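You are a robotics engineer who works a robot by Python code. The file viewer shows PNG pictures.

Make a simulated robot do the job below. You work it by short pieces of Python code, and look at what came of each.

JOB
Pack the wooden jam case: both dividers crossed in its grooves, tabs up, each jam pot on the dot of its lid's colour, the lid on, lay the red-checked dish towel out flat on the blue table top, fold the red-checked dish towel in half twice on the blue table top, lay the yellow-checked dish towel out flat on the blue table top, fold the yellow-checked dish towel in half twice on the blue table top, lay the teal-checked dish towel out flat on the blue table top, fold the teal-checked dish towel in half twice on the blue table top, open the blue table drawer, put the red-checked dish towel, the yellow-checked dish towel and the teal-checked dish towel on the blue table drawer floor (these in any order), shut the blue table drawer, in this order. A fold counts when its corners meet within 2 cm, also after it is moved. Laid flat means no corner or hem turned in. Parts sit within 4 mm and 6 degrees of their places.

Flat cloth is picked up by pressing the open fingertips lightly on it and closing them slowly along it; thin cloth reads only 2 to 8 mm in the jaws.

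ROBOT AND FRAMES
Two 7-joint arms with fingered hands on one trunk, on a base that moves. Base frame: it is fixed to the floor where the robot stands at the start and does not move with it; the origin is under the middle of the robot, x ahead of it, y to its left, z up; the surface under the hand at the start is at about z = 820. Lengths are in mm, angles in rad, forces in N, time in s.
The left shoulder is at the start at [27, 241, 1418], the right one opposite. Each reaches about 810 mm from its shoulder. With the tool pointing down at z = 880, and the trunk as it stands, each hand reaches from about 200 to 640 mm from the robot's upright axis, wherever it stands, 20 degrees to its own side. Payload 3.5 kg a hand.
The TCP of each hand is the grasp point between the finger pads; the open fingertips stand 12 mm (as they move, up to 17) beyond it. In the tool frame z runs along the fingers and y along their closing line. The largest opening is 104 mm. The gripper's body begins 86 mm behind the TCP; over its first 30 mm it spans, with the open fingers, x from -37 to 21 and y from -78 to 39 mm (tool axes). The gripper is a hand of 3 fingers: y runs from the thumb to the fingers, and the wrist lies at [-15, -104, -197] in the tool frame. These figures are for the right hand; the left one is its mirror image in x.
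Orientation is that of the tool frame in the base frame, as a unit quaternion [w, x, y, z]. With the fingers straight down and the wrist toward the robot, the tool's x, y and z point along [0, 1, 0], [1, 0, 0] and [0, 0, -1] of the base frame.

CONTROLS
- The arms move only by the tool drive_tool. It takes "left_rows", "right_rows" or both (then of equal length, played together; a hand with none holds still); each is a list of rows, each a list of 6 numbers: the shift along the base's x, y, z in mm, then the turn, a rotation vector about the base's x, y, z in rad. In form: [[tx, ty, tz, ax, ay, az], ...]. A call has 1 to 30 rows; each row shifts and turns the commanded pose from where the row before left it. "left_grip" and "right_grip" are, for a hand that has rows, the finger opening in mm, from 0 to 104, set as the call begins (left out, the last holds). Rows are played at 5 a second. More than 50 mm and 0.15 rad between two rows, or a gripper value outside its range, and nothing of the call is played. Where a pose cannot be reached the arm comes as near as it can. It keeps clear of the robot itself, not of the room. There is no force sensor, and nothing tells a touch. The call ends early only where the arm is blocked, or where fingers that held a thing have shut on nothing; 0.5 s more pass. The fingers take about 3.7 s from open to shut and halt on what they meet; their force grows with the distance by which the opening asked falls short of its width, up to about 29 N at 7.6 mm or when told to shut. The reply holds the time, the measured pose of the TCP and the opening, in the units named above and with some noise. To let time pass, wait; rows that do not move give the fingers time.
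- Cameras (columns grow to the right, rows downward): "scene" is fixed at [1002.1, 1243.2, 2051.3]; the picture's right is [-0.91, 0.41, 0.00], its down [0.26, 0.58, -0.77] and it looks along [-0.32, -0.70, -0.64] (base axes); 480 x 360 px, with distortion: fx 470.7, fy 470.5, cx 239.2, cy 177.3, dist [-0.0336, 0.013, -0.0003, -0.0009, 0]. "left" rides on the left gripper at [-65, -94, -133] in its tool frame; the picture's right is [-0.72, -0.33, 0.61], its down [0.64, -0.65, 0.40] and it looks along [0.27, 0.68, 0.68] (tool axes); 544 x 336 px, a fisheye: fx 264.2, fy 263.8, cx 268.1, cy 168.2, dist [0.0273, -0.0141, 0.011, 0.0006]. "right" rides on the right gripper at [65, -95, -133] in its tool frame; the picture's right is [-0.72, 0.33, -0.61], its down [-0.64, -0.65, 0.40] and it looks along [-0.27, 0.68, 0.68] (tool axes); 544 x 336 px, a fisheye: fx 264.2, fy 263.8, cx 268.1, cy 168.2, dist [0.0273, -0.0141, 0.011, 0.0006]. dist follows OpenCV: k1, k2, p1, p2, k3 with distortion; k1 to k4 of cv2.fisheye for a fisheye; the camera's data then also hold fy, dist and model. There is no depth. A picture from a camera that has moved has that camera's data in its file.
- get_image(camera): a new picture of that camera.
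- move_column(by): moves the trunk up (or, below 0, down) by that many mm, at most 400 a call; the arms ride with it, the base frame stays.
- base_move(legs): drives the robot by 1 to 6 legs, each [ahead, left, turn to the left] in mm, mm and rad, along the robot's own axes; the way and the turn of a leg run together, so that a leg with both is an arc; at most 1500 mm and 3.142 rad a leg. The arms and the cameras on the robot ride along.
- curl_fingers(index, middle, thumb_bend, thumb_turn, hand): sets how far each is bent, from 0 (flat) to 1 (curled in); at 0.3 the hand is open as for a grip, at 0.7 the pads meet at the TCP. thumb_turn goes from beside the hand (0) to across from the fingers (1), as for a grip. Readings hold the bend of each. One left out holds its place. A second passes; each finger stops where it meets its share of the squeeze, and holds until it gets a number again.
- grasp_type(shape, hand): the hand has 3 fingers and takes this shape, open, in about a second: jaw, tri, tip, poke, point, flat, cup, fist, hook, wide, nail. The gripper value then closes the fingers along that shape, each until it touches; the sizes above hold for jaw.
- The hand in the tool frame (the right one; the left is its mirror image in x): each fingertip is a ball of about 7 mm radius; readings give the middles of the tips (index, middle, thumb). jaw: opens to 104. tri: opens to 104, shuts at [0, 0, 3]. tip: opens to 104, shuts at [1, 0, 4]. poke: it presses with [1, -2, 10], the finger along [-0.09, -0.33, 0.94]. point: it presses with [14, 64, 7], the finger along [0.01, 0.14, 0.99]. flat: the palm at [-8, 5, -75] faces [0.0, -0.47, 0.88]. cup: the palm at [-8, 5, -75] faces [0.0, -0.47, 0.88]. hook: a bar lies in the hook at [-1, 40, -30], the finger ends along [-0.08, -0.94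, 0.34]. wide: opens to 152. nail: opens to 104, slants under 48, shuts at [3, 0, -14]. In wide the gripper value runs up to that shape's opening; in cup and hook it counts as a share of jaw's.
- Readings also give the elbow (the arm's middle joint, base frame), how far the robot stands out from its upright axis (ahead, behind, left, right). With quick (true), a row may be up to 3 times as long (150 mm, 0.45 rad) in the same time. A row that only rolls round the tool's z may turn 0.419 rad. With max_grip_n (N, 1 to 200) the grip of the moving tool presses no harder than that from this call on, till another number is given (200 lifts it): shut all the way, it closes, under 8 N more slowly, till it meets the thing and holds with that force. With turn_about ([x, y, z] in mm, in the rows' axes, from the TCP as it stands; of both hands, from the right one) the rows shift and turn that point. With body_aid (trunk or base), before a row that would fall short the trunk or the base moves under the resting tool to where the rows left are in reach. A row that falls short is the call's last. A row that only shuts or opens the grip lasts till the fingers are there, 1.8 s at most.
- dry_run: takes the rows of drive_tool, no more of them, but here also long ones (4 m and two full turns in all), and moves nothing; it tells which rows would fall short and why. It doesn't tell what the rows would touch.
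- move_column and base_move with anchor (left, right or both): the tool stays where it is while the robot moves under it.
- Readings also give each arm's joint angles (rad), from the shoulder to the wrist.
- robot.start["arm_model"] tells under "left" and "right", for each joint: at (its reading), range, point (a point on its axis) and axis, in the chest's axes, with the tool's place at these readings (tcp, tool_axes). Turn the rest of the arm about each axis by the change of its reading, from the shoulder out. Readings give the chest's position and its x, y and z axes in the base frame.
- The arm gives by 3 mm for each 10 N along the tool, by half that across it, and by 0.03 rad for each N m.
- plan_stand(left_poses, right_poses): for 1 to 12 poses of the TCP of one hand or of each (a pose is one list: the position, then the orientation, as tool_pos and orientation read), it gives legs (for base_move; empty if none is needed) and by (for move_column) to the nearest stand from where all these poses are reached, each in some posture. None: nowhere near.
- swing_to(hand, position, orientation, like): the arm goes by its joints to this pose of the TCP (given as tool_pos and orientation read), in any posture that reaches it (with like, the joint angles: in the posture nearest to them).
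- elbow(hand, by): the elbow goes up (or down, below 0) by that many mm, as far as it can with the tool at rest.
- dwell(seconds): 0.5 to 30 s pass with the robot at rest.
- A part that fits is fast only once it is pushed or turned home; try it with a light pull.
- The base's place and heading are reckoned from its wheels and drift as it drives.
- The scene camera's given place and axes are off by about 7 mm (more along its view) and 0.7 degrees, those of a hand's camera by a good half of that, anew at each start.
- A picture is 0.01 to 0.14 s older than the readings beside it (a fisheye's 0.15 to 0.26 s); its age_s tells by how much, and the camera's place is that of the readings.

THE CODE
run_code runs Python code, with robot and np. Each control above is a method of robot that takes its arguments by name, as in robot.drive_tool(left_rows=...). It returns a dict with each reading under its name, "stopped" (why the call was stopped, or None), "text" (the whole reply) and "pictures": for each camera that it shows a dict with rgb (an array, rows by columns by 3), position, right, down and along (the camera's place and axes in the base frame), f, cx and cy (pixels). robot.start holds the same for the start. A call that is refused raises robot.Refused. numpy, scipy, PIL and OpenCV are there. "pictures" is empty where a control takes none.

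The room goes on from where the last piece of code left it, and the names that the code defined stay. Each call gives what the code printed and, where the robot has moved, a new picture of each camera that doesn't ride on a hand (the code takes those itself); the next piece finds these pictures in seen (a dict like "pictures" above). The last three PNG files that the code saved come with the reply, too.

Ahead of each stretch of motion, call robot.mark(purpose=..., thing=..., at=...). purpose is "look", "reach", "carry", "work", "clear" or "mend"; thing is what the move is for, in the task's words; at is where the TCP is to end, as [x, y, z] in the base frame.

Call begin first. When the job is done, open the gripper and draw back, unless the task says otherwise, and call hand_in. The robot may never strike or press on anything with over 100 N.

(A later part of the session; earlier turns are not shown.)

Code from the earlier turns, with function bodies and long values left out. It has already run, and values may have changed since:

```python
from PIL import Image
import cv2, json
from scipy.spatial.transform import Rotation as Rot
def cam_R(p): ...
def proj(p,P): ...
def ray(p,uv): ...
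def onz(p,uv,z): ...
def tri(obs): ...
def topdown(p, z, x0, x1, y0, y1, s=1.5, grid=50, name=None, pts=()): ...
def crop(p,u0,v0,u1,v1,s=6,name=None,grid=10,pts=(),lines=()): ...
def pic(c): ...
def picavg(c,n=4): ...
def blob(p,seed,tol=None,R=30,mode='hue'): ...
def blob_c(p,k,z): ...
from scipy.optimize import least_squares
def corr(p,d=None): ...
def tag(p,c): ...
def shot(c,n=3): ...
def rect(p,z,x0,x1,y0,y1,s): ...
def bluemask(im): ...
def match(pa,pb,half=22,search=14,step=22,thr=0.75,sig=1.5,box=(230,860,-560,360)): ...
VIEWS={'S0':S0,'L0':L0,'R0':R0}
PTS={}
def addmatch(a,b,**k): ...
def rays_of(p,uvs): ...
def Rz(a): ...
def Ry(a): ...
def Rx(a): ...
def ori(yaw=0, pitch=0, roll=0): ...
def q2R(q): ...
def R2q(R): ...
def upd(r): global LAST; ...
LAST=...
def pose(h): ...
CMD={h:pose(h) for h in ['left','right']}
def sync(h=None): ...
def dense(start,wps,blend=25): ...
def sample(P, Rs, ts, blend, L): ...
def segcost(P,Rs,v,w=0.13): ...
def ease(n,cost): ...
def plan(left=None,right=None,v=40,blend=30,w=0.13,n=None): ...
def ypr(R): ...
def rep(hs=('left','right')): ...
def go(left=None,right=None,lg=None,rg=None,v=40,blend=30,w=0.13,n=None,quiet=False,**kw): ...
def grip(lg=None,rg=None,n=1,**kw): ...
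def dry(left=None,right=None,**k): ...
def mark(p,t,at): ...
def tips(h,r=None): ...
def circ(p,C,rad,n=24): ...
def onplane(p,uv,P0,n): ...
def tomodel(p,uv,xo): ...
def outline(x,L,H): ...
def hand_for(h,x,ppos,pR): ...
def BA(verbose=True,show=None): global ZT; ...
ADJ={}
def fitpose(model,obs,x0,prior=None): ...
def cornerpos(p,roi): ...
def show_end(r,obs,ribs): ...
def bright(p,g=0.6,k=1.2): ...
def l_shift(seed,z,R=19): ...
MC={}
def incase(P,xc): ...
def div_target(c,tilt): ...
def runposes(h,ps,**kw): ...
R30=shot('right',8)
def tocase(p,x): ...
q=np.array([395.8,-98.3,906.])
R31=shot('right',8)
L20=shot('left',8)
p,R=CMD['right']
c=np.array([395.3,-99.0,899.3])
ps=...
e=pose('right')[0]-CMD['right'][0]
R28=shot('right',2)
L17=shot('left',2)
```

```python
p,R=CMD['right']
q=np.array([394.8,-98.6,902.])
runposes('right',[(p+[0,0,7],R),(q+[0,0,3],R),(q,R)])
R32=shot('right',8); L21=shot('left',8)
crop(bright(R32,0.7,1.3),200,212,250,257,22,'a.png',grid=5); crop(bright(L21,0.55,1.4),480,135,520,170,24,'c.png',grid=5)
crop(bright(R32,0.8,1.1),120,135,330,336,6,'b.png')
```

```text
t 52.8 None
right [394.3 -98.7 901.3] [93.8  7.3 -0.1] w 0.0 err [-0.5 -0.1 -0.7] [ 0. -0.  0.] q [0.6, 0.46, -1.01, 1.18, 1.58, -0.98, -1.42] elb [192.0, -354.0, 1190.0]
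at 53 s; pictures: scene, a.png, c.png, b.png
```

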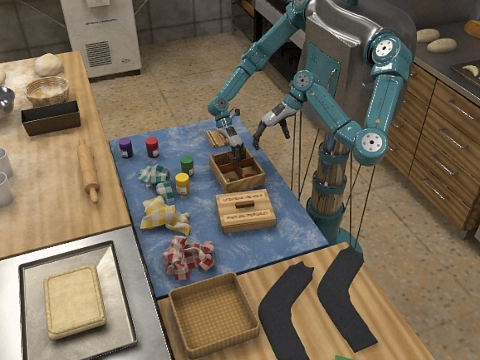

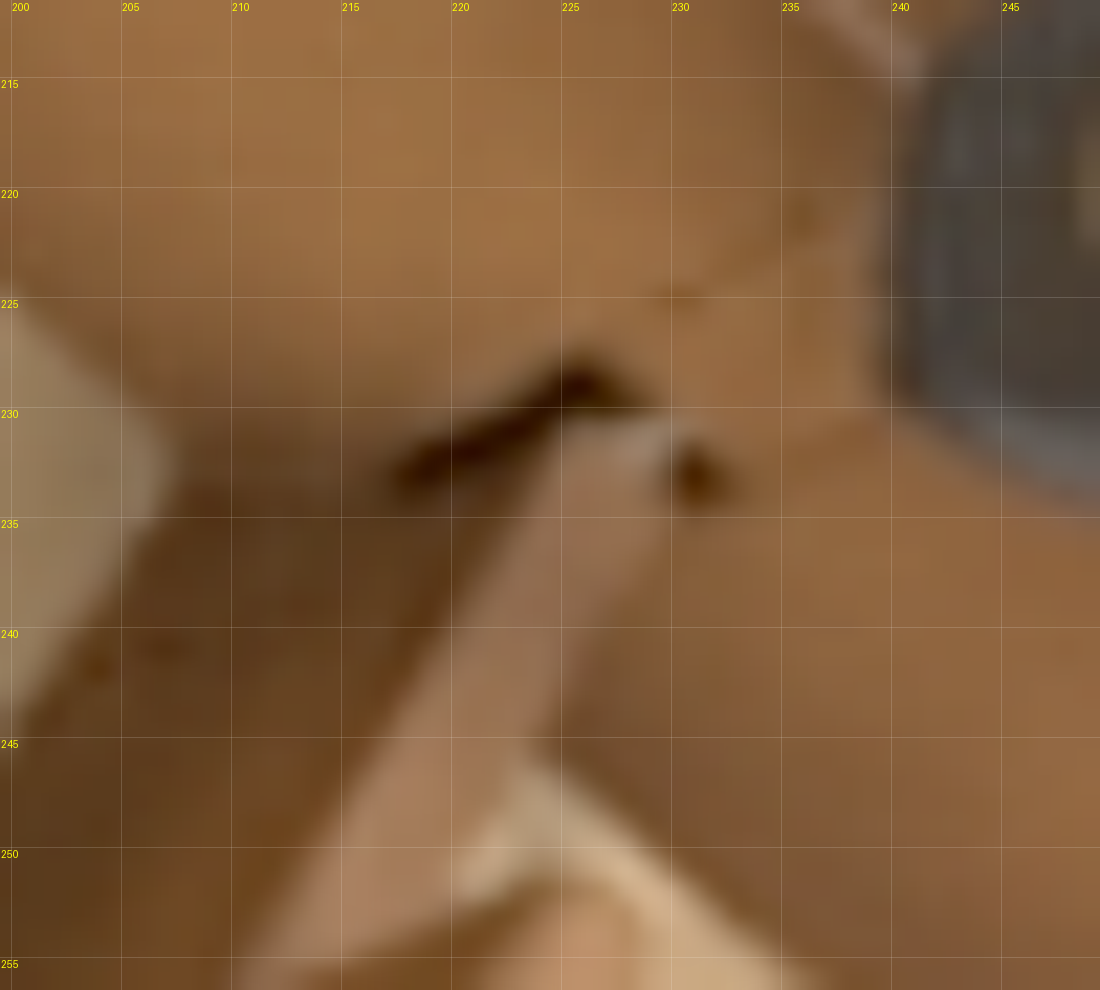

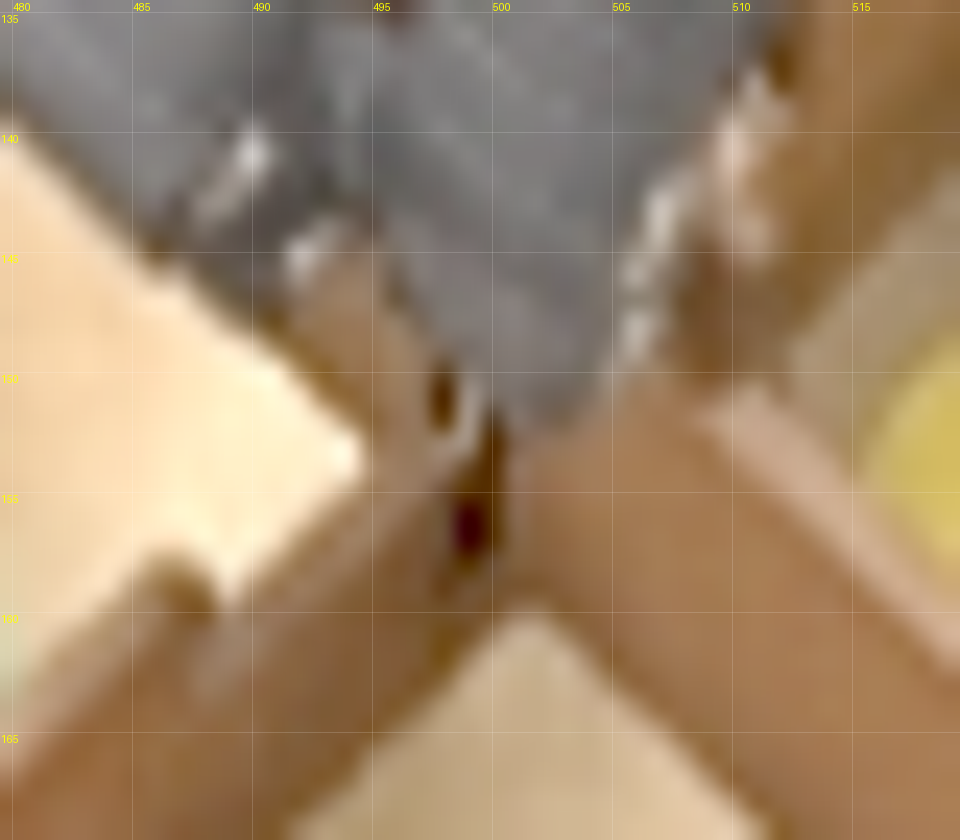

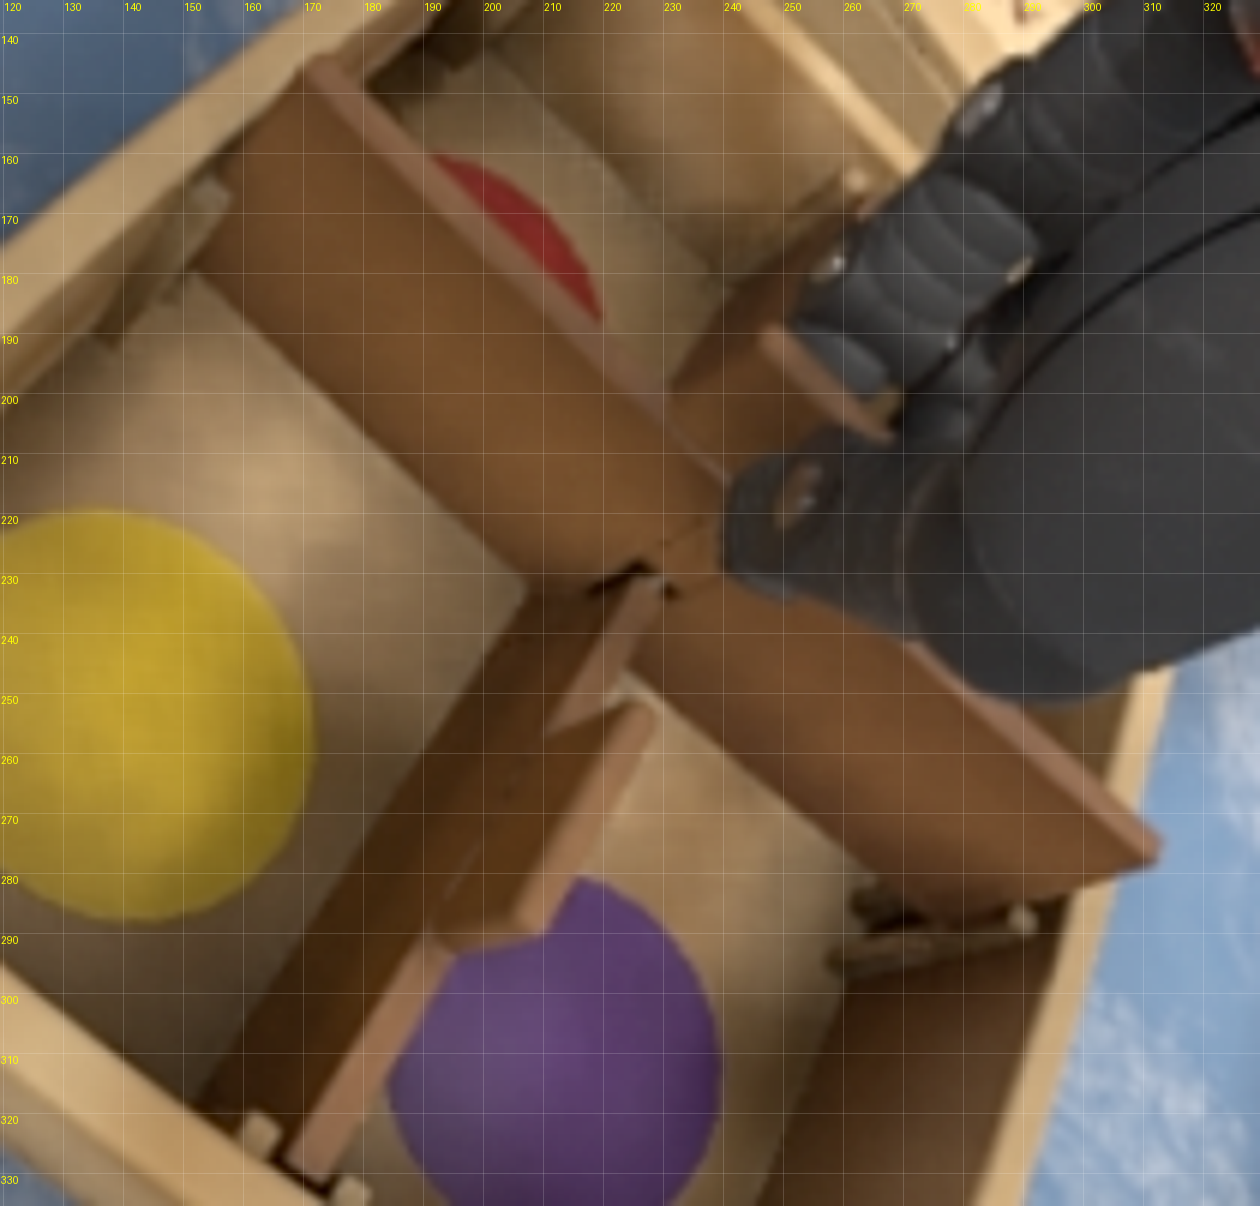

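```python
p,R=CMD['right']
runposes('right',[(p+[0,0,-1.5],R),(p+[0,0,-3.5],R),(p+[0,0,-6],R),(p+[0,0,-8],R)])
e=pose('right')[0]-CMD['right'][0]
if e[2]<1.5: go(right=[([p[0],p[1],880],None)],v=6)
R33=shot('right',6); L22=shot('left',6)
crop(bright(R33,0.7,1.3),200,212,250,257,22,'a.png',grid=5); crop(bright(L22,0.55,1.4),480,135,520,170,24,'c.png',grid=5)
crop(bright(R33,0.8,1.1),120,135,330,336,6,'b.png')
```

```text
t 53.9 None
right [394.4 -98.7 892.8] [93.7  7.3 -0. ] w 0.0 err [-0.4 -0.1 -1.2] [ 0.   0.1 -0.1] q [0.59, 0.44, -1.01, 1.14, 1.59, -0.98, -1.46] elb [193.0, -349.0, 1188.0]
t 54.9 rows 4 stopped None
right [394.6 -98.2 882.1] [93.7  7.3 -0.1] w 0.0 err [-0.2  0.4  2.1] [ 0.  -0.  -0.1] q [0.59, 0.42, -1.0, 1.08, 1.6, -0.97, -1.5] elb [193.0, -341.0, 1185.0]
at 55 s; pictures: scene, a.png, c.png, b.png
```

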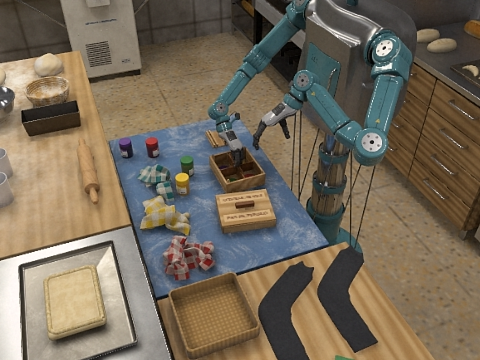

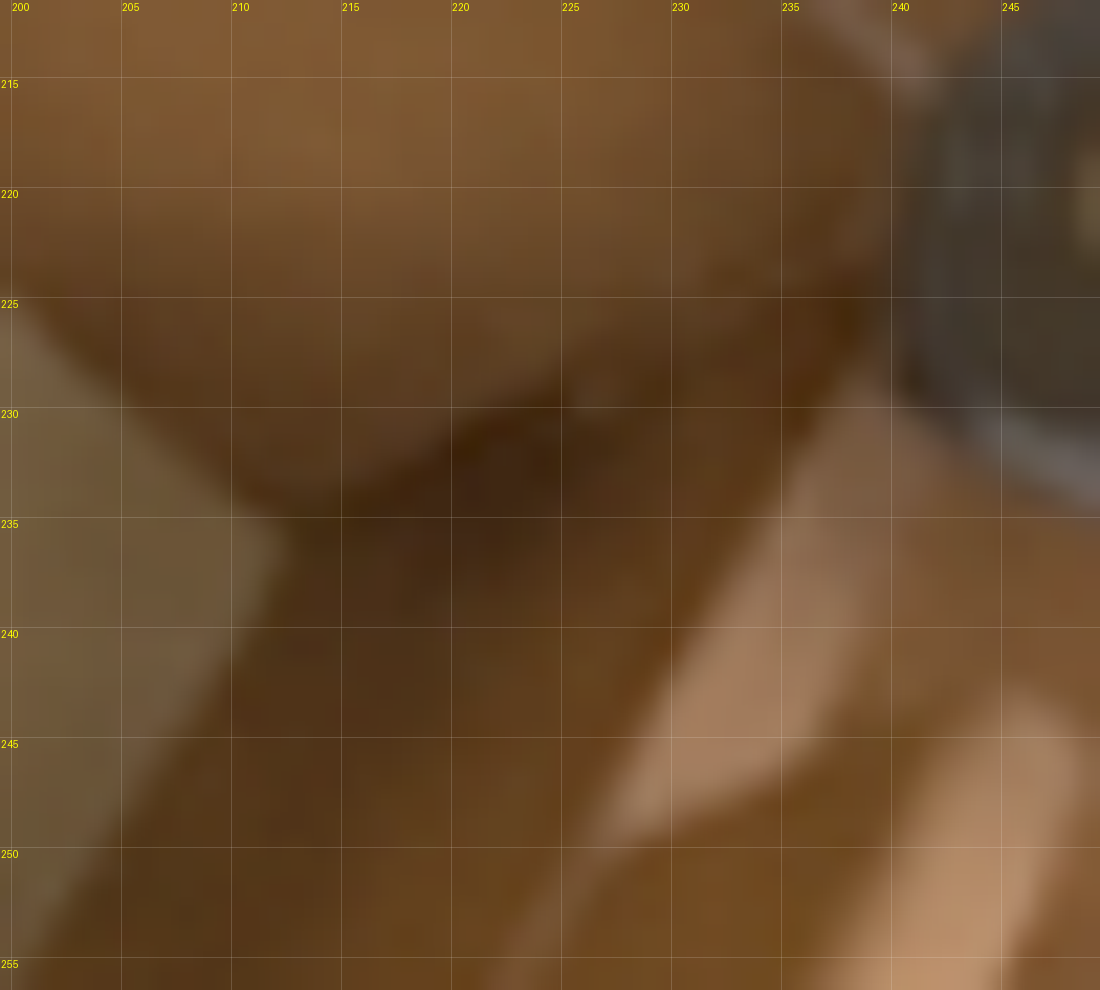

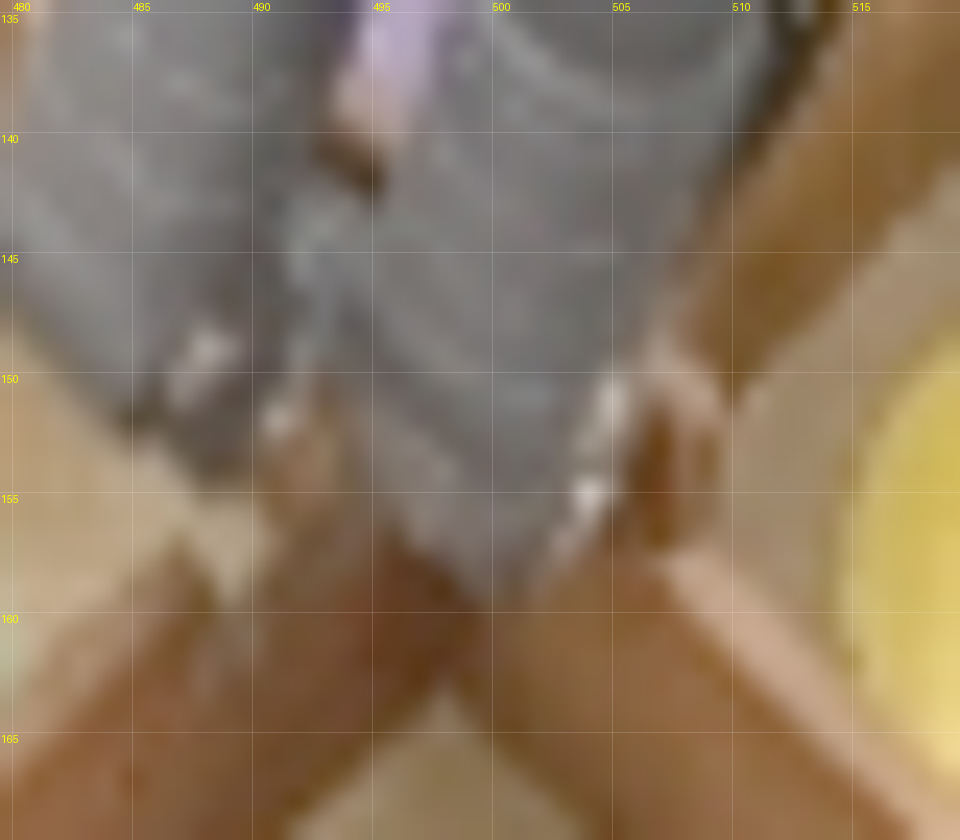

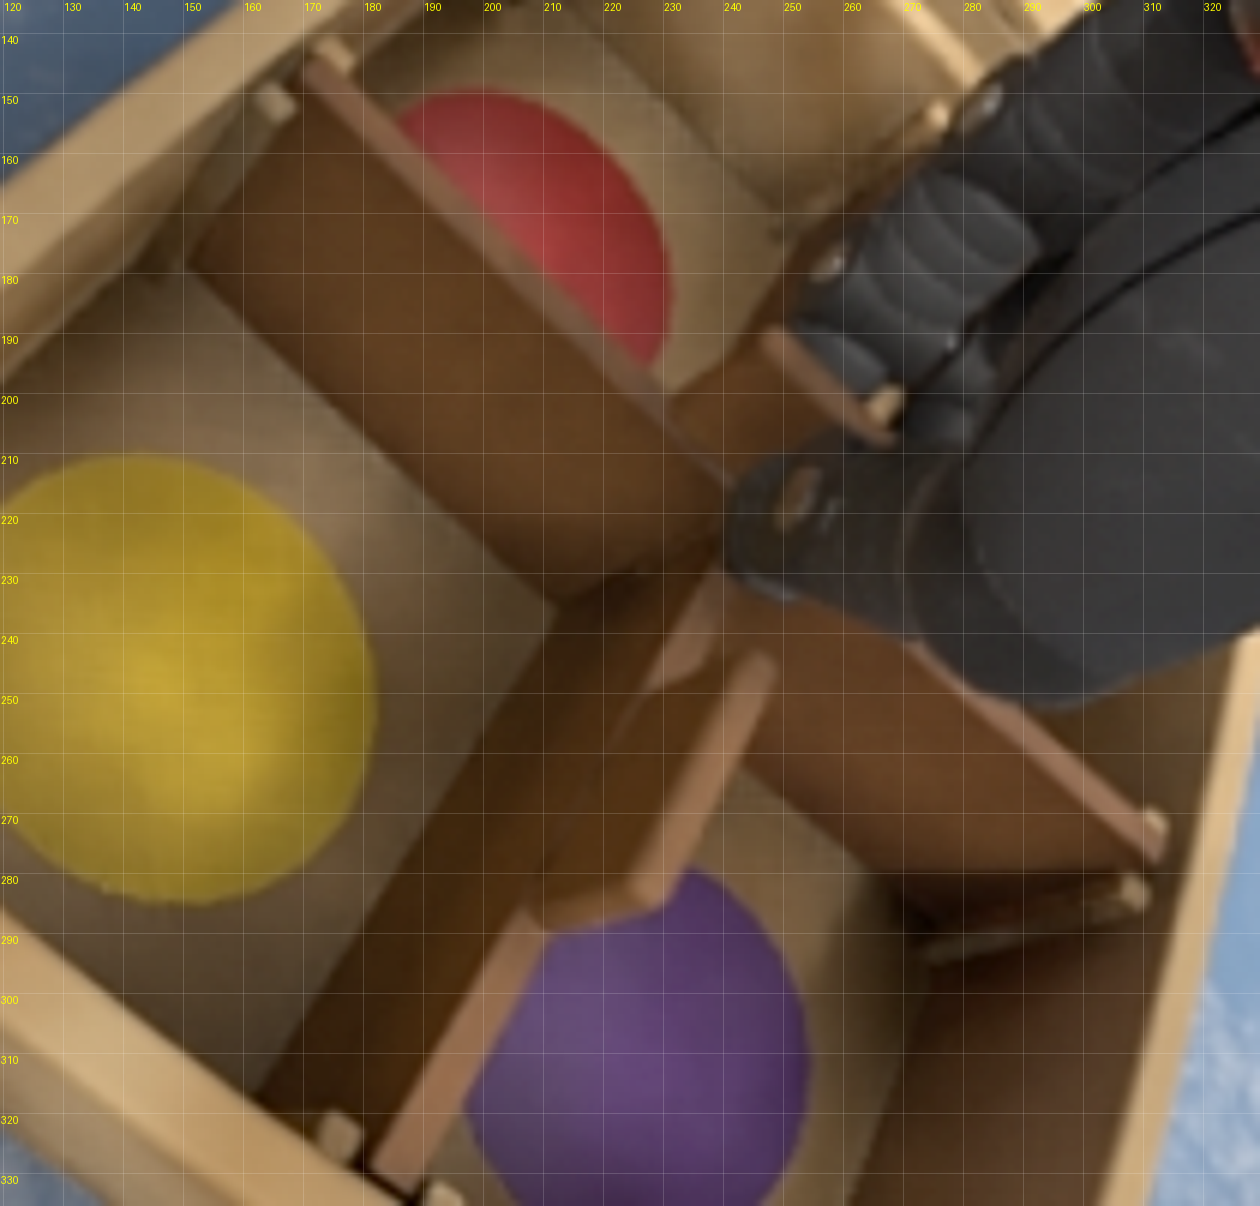

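```python
def potfit(obs,z0=900):
    # obs: list of (view, seed) ; fit top circle
    out=[]
    for p,seed,R in obs:
        k=blob(p,seed,R=R,tol=0.05)
        g=p['rgb'].astype(float).sum(-1); v0=g[seed[1]-1:seed[1]+2,seed[0]-1:seed[0]+2].mean()
        k&=(g>v0*0.82); n,lb=cv2.connectedComponents(k.astype(np.uint8)); k=lb==lb[seed[1],seed[0]]
        c=blob_c(p,k,z0); out.append((p,c[0])); print('   ',c[1:])
    return tri(out)
print('yellow',potfit([(ADJ['L0'],(403,73),20),(ADJ['R0'],(185,79),22),(ADJ['R4'],(310,106),22),(ADJ['S0'],(182,177),10)]))
print('green',potfit([(ADJ['L0'],(454,55),20),(ADJ['R0'],(214,139),22),(ADJ['R1'],(215,50),22),(ADJ['S0'],(187,159),10)]))
print('red',potfit([(ADJ['R18'],(312,78),22),(ADJ['R2'],(353,73),22),(ADJ['S0'],(152,141),10)]))
print('purple',potfit([(ADJ['R18'],(338,74),18),(ADJ['S0'],(125,141),10)]))
for P,o in [([610,-100,895],ori(0)),([560,-195,895],ori(0)),([660,-370,895],ori(-20)),([760,-420,895],ori(-20)),([760,-420,895],ori(-20,30)),([750,0,830],ori(0)),([750,0,830],ori(0,25))]:
    r_=robot.plan_stand(right_poses=[P+R2q(o)]); print(P,ypr(o),r_['text'])
```

```text
(array([622.6, -87.2]), np.float64(22.3), np.float64(1.04))
    (array([621.1, -95.3]), np.float64(22.5), np.float64(1.32))
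    (array([618.6, -87.4]), np.float64(21.3), np.float64(1.4))
    (array([634. , -81.9]), np.float64(19.4), np.float64(1.77))
yellow (array([631.2, -92. , 891.4]), [[-0.1, -0.5], [-0.2, -0.6], [-0.5, 0.9], [-0.0, -0.0]])
    (array([ 570.9, -184.1]), np.float64(22.8), np.float64(0.73))
    (array([ 569. , -188.4]), np.float64(23.2), np.float64(0.81))
    (array([ 564.9, -192.4]), np.float64(22.8), np.float64(0.71))
    (array([ 580.3, -179.1]), np.float64(19.6), np.float64(2.02))
green (array([ 577. , -189.6,  891.6]), [[-0.1, 0.2], [0.4, 0.1], [-0.2, -0.0], [0.0, -0.0]])
    (array([ 655.4, -371.7]), np.float64(20.0), np.float64(1.05))
    (array([ 647.1, -363.4]), np.float64(18.4), np.float64(2.23))
    (array([ 672.9, -359.8]), np.float64(17.0), np.float64(1.85))
red (array([ 670.9, -372. ,  892.6]), [[-1.5, -1.1], [0.7, 1.1], [-0.2, -0.2]])
    (array([ 753. , -412.6]), np.float64(19.6), np.float64(1.25))
    (array([ 775.6, -408.2]), np.float64(21.3), np.float64(1.83))
purple (array([ 774.2, -418. ,  893. ]), [[0.1, -0.0], [0.0, 0.0]])
[610, -100, 895] [ 0. -0.  0.] legs: [[75.0, 0.0, 0.0]]
by: -100.0
[560, -195, 895] [ 0. -0.  0.] legs: []
by: -200.0
[660, -370, 895] [-20.  -0.   0.] legs: [[75.0, 0.0, 0.0]]
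by: -200.0
[760, -420, 895] [-20.  -0.   0.] legs: [[75.0, 0.0, 0.0], [0.0, 0.0, 0.262]]
by: -300.0
[760, -420, 895] [-20.  30.  -0.] legs: []
by: -400.0
[750, 0, 830] [ 0. -0.  0.] legs: [[75.0, 0.0, 0.0], [0.0, 0.0, 0.262]]
by: -300.0
[750, 0, 830] [ 0. 25.  0.] legs: []
by: -500.0
at 55 s; pictures: scene
```

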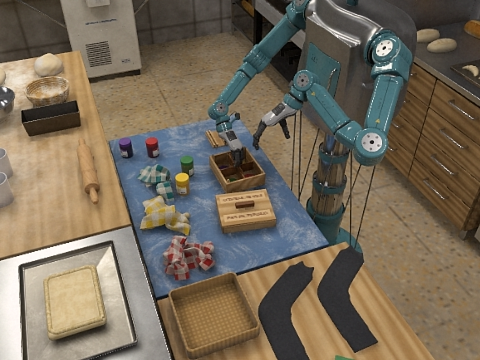

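```python
p,R=CMD['right']
mark('clear','short divider',p+[0,0,60])
grip(rg=14)
mark('reach','green jam pot',[500,-180,975])
go(right=[(p+[0,0,30],R),([400,-105,950],ori(88,3)),([500,-180,975],ori(20))],rg=76,v=40,blend=20) if False else None
go(right=[(p+[0,0,45],R)],v=25,quiet=True)
R34=shot('right',3); L23=shot('left',3)
go(right=[([500,-180,975],ori(10))],rg=76,v=45)
r=upd(robot.move_column(by=-200,anchor='right')); print(r['text'])
crop(L23,415,75,544,245,7,'a.png')
```

```text
t 56.4 stopped None [('right', 16.2, [395.4, -98.1, 882.6])]
t 60.7 rows 13 stopped None
right [ 499.4 -180.2  974.2] [9.5 0.4 0. ] w 78.8 err [-0.6 -0.2 -0.8] [ 0.1 -0.4 -0.5] q [0.45, 0.48, -0.71, 1.6, 0.32, -1.06, 0.54] elb [162.0, -364.0, 1176.0]
t: 64.1
left_tool_pos: [381.3, 151.6, 951.8]
left_orientation: [0.001, 0.706, 0.708, -0.001]
left_gripper_width: 103.7
left_shape: jaw
left_bend: [0.3, 0.3, 0.3, 0.97]
left_fingertips: [[-6.5, 58.1, 2.8], [11.4, 59.0, 3.7], [-0.6, -58.8, 2.9]]
left_joint angles: [0.553, 0.518, -0.695, 2.508, 0.264, -1.988, 0.925]
left_elbow: [196.0, 374.0, 979.0]
right_tool_pos: [499.6, -179.9, 974.9]
right_orientation: [0.002, 0.645, 0.764, 0.003]
right_gripper_width: 78.8
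right_shape: jaw
right_bend: [0.41, 0.41, 0.39, 0.99]
right_fingertips: [[6.1, 44.9, 4.1], [-11.5, 44.8, 4.0], [-0.4, -46.6, 3.6]]
right_joint angles: [0.77, 0.567, -0.564, 2.098, 0.56, -1.682, 0.611]
right_elbow: [241.0, -390.0, 1021.0]
trunk travel left (down, up): [-312.0, 442.0]
robot x, y, heading: [-0.3, -0.5, 0.004]
stands out: [570.0, 240.0, 450.0, 460.0]
chest position: [42.5, -0.1, 1217.8]
chest axes: [[0.993, 0.0, -0.1181], [0.0, 1.0, 0.0], [0.1181, 0.0, 0.993]]
at 64 s; pictures: scene, a.png
```

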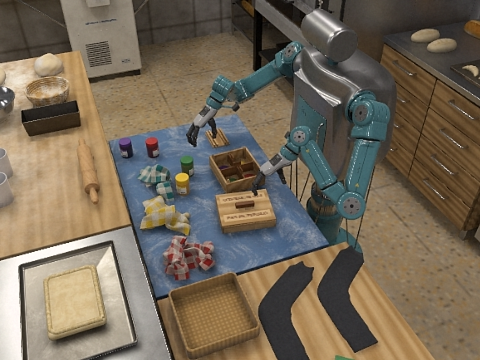

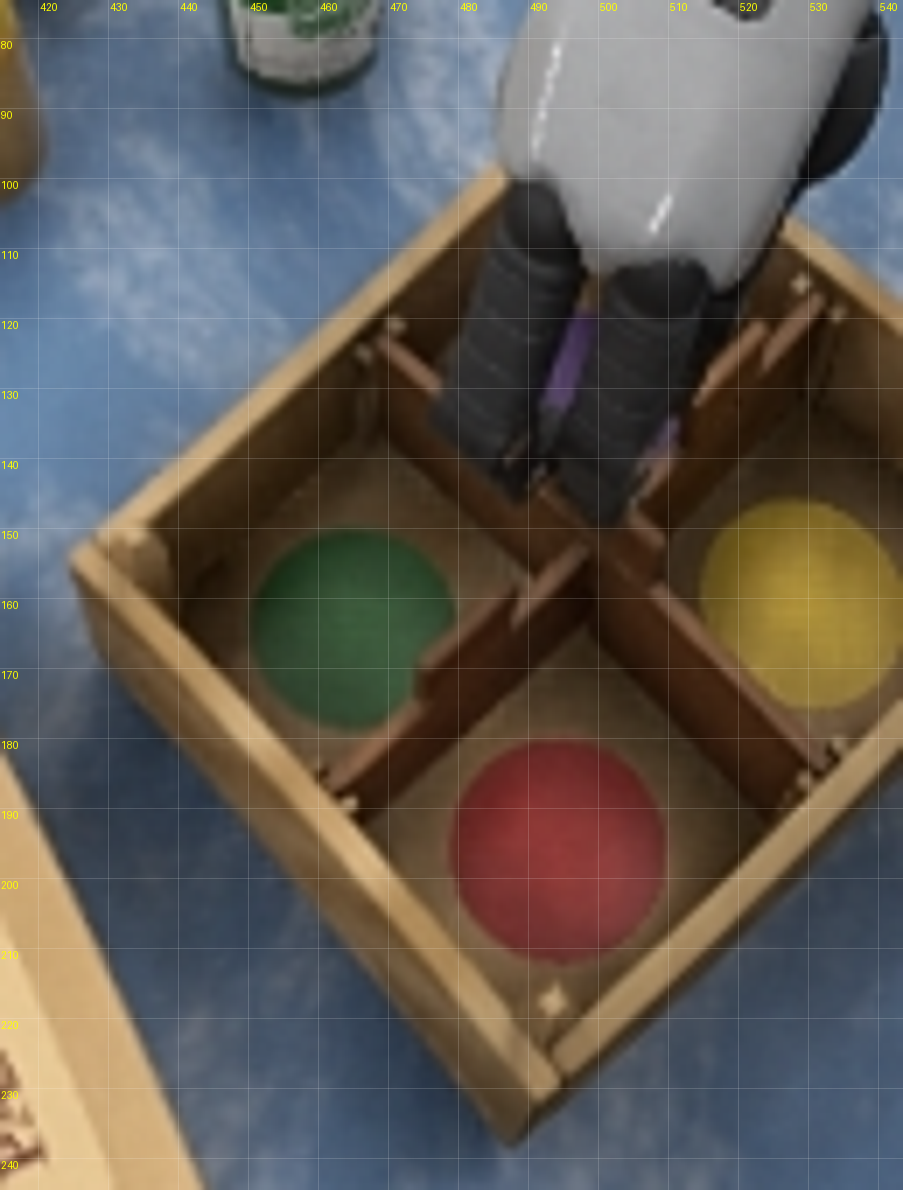

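```python
AM=robot.start['arm_model']
def FK(h,q,chest=None):
    m=AM[h]; R=np.eye(3); t=np.zeros(3); pts=[]
    for i in range(7):
        a=np.array(m['axis'][i]); a=a/np.linalg.norm(a); c=np.array(m['point'][i]); pts.append(R@c+t)
        Ri=Rot.from_rotvec(a*(q[i]-m['at'][i])).as_matrix(); t=R@(c-Ri@c)+t; R=R@Ri
    p=R@np.array(m['tcp'])+t; Rt=R@np.array(m['tool_axes']).T; pts=np.array(pts)
    if chest is not None:
        cp,cR=chest; return cR@p+cp,cR@Rt,pts@cR.T+cp
    return p,Rt,pts
def chest_now(): return np.array(LAST['chest position']),np.array(LAST['chest axes']).T
def chest_at(d,bx=0,by=0,th=0):
    pit=np.degrees(0.0196+0.000493*d); return np.array([bx,by,0])+Rz(th)@np.array([7.1+0.177*d,0,1418-d]),Rz(th)@Ry(pit)
print(FK('right',LAST['right_joint angles'],chest_now())[0],FK('left',LAST['left_joint angles'],chest_now())[0],FK('left',LAST['left_joint angles'],chest_now())[2][3])
def IK(h,P,R,chest,q0=None):
    m=AM[h]; rg=np.array(m['range']); q0=np.clip(np.array(q0 if q0 is not None else LAST[h+'_joint angles']),rg[:,0]+0.031,rg[:,1]-0.031)
    def f(q):
        p,Rt,_=FK(h,q,chest); return np.r_[p-P,200*Rot.from_matrix(Rt@R.T).as_rotvec(),0.3*(q-q0)]
    s=least_squares(f,q0,bounds=(rg[:,0]+0.03,rg[:,1]-0.03),max_nfev=60)
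    return s.x,np.linalg.norm(s.fun[:6]),FK(h,s.x,chest)[2][3]
tests=[('purple',[774,-418,887],ori(-15)),('purple up',[760,-410,960],ori(-15)),('purple p10',[774,-418,887],ori(-15,10)),('red',[671,-372,887],ori(-10)),('yellow',[631,-92,887],ori(15)),('cell y',[358,-142,895],ori(75)),('cell r',[360,-52,895],ori(75)),('cell r up',[360,-52,985],ori(75)),('near',[290,-50,830],ori(0)),('near45',[290,-50,830],ori(45)),('far towel',[760,-50,830],ori(15))]
for d,bx in [(200,0),(200,75),(300,0),(300,50),(300,75),(350,50),(400,0)]:
    ch=chest_at(d,bx); print(d,bx,[(n,int(IK('right',np.array(P),R,ch)[1])) for n,P,R in tests])
R35=shot('right'); L24=shot('left'); VIEWS['R35']=R35; VIEWS['L24']=L24
Image.fromarray(R35['rgb']).resize((1632,1008),Image.BICUBIC).save('a.png');Image.fromarray(L24['rgb']).resize((1632,1008),Image.BICUBIC).save('b.png')
```

```text
[ 499.68555414 -179.89391433  974.6770189 ] [381.13734624 151.10637941 951.70105546] [196.51380901 373.70077744 978.78846452]
200 0 [('purple', 46), ('purple up', 24), ('purple p10', 27), ('red', 0), ('yellow', 0), ('cell y', 0), ('cell r', 0), ('cell r up', 0), ('near', 0), ('near45', 0), ('far towel', 51)]
200 75 [('purple', 0), ('purple up', 0), ('purple p10', 0), ('red', 0), ('yellow', 0), ('cell y', 0), ('cell r', 0), ('cell r up', 9), ('near', 0), ('near45', 8), ('far towel', 0)]
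300 0 [('purple', 21), ('purple up', 10), ('purple p10', 0), ('red', 0), ('yellow', 0), ('cell y', 0), ('cell r', 0), ('cell r up', 0), ('near', 14), ('near45', 33), ('far towel', 18)]
300 50 [('purple', 0), ('purple up', 0), ('purple p10', 0), ('red', 0), ('yellow', 0), ('cell y', 17), ('cell r', 5), ('cell r up', 0), ('near', 28), ('near45', 60), ('far towel', 0)]
300 75 [('purple', 0), ('purple up', 0), ('purple p10', 0), ('red', 0), ('yellow', 0), ('cell y', 33), ('cell r', 21), ('cell r up', 14), ('near', 31), ('near45', 70), ('far towel', 0)]
350 50 [('purple', 0), ('purple up', 0), ('purple p10', 0), ('red', 0), ('yellow', 0), ('cell y', 22), ('cell r', 10), ('cell r up', 0), ('near', 39), ('near45', 72), ('far towel', 0)]
400 0 [('purple', 11), ('purple up', 9), ('purple p10', 0), ('red', 0), ('yellow', 0), ('cell y', 0), ('cell r', 0), ('cell r up', 0), ('near', 30), ('near45', 51), ('far towel', 1)]
at 64 s; pictures: a.png, b.png
```

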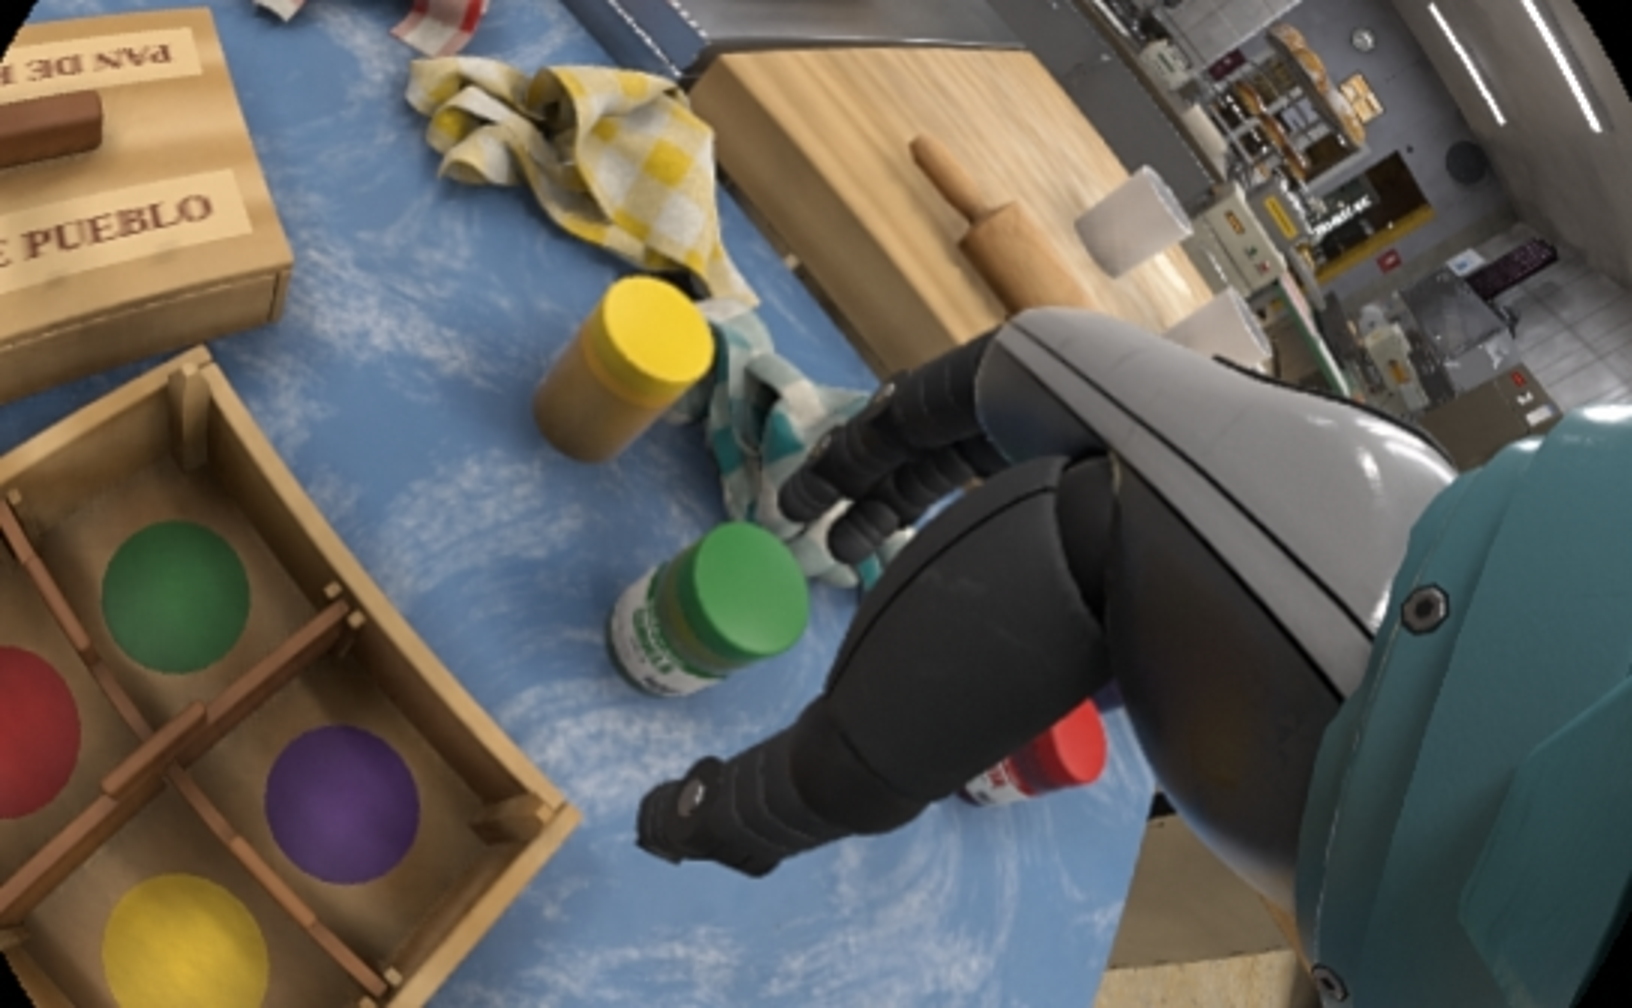

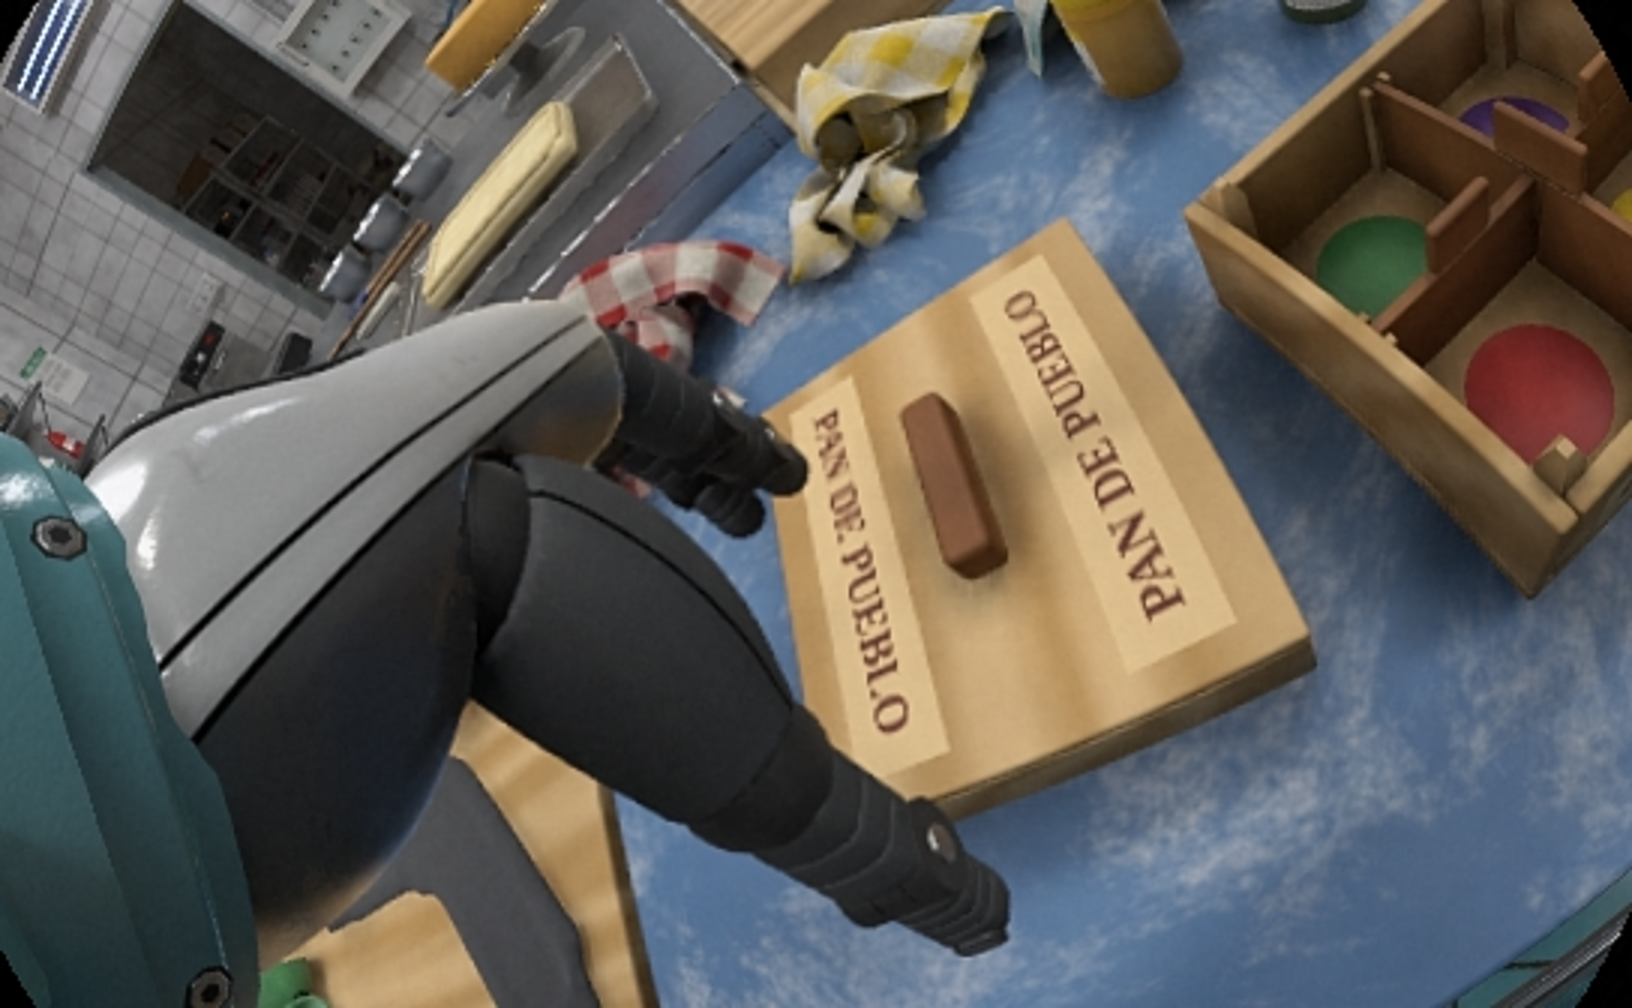

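```python
print(addmatch('R35','L0'),addmatch('R35','R0'),addmatch('R35','R4'),addmatch('L24','L0'),addmatch('L24','R4'),addmatch('L24','R35'),addmatch('L24','R20'))
PTS['lidFR']+= [('L24',(355,72.3)),('R35',(97.5,88))]; PTS['lidNR'].append(('L24',(436.3,212)))
X=BA(show=['lid'])
r=ADJ['R35']; l=ADJ['L24']
for n,s_,R_ in [('green',(58,199),30),('purple',(114,268),32)]:
    print(n,blob_c(r,blob(r,s_,R=R_,tol=0.11),826)[1:])
print('red',blob_c(l,blob(l,(512,125),R=32,tol=0.11),826)[1:])
oc=[(r,'ribFl',(111,196.5)),(r,'ribFr',(118,206.5)),(r,'ribLf',(4.5,165.5)),(r,'ribRf',(130.5,325))]
xcR=fitpose(MC,oc+[(r,n,blob_c(r,blob(r,s_,R=R_,tol=0.11),826)[0]) for n,s_,R_ in [('green',(58,199),30),('purple',(114,268),32)]],[396,-98.5,826,0,0,-0.03],prior=[5,5,1,0.002,0.002,0.05])
print('yellow',potfit([(ADJ['L0'],(403,73),20),(ADJ['R0'],(185,79),22),(ADJ['R35'],(219,110),26),(ADJ['S0'],(182,177),10)],892))
print('green',potfit([(ADJ['L0'],(454,55),20),(ADJ['R0'],(214,139),22),(ADJ['R1'],(215,50),22),(ADJ['R35'],(250,196),28)],892))
def cyl(c,z0,z1,rad=24,R=np.eye(3)):
    t=np.linspace(0,2*np.pi,25); c=np.array([c[0],c[1],z0])
    return [c+np.c_[rad*np.cos(t),rad*np.sin(t),np.full(25,z)]@R.T for z in (0,z1-z0)]
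crop(r,165,80,380,290,5,'a.png',lines=cyl((631.2,-92),817.5,892)+cyl((577,-189.6),817.5,892)+cyl((670.9,-372),817.5,892))
crop(l,225,130,340,200,8,'b.png',pts=tips('left'),lines=[circ(l,t,7) for t in tips('left')])
crop(ADJ['R18'],260,50,360,125,10,'c.png',lines=cyl((670.9,-372),817.5,892)+cyl((774.2,-418),817.5,892))
```

```text
43 36 13 21 15 8 9
scene [  3.4   4.7 -18.1] [ 0.45 -0.25 -0.17] sd [3.9 3.7 4.5] [0.11 0.12 0.13]
left [-4.2  3.6  6.5] [ 0.15 -0.27 -0.29] sd [0.9 0.8 1. ] [0.1  0.09 0.09]
right [ 2.1  2.3 -3.8] [ 0.34 -0.32  0.52] sd [0.4 0.4 0.8] [0.07 0.07 0.07]
ZT 817.8 0.7 plane rms 0.78 709 tips [[-1.3, 0.5], [-0.4, 1.0], [0.4, -1.7], [-0.1, -0.5], [-0.6, -0.8], [-0.1, 0.2]]
{'S0': [-0.0, -0.0, 0.0], 'L0': [0.4, 0.2, -0.1], 'R0': [0.2, 0.3, -0.5], 'R1': [0.3, 0.1, -0.3], 'R2': [-1.1, -0.2, 1.4], 'R4': [-0.5, -1.5, -0.1], 'R5': [0.4, -0.9, -0.7], 'R7': [-0.1, 0.9, 0.3], 'R8': [-0.5, 0.1, 0.4], 'R18': [-0.0, 0.1, 0.0], 'R20': [0.1, -0.1, 0.5], 'R35': [0.9, 0.5, -0.9], 'L24': [-0.3, 0.2, -0.1]}
lidFR [538.6  19.6 856.6] [0.2 0.4 0.7 0.1 0.5]
lidFL [578.5 179.4 859.3] [0.5 0.2 0.2]
lidNL [388.5 226.8 860. ] [0.3 0.1 0.1]
lidNR [348.2  67.1 857.5] [0.4 0.6 0.3 0.4 0.9]
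green (array([436.2, -54. ]), np.float64(25.9), np.float64(0.31))
purple (array([ 433.3, -144.3]), np.float64(26.0), np.float64(0.3))
red (array([361.1, -54. ]), np.float64(25.3), np.float64(1.92))
res [-0.5, 0.1, 0.2, -0.2, 0.0, -0.2, 0.0, -0.1, 0.1, 0.3, 0.1, 0.2]
pos [396.9 -98.2 826. ] rot deg [ 0.02 -0.01 -1.85] sd [0.2 0.2 0.5 0.1 0.1 0.1]
    (array([629.4, -91.3]), np.float64(22.8), np.float64(1.07))
    (array([629.8, -93.5]), np.float64(23.2), np.float64(1.36))
    (array([629.8, -92.9]), np.float64(23.4), np.float64(1.09))
    (array([631.1, -91.7]), np.float64(19.5), np.float64(1.78))
yellow (array([630.9, -92.7, 890.8]), [[0.1, -0.3], [-0.3, -0.1], [-0.1, 0.1], [-0.0, 0.1]])
    (array([ 576.7, -190.2]), np.float64(23.3), np.float64(0.74))
    (array([ 576.2, -189.2]), np.float64(23.8), np.float64(0.84))
    (array([ 576.7, -190.1]), np.float64(23.7), np.float64(0.74))
    (array([ 576.7, -189.8]), np.float64(24.3), np.float64(0.52))
green (array([ 576.4, -189.7,  892.2]), [[-0.0, 0.1], [0.4, 0.1], [-0.2, -0.2], [-0.1, 0.1]])
at 64 s; pictures: a.png, b.png, c.png
```

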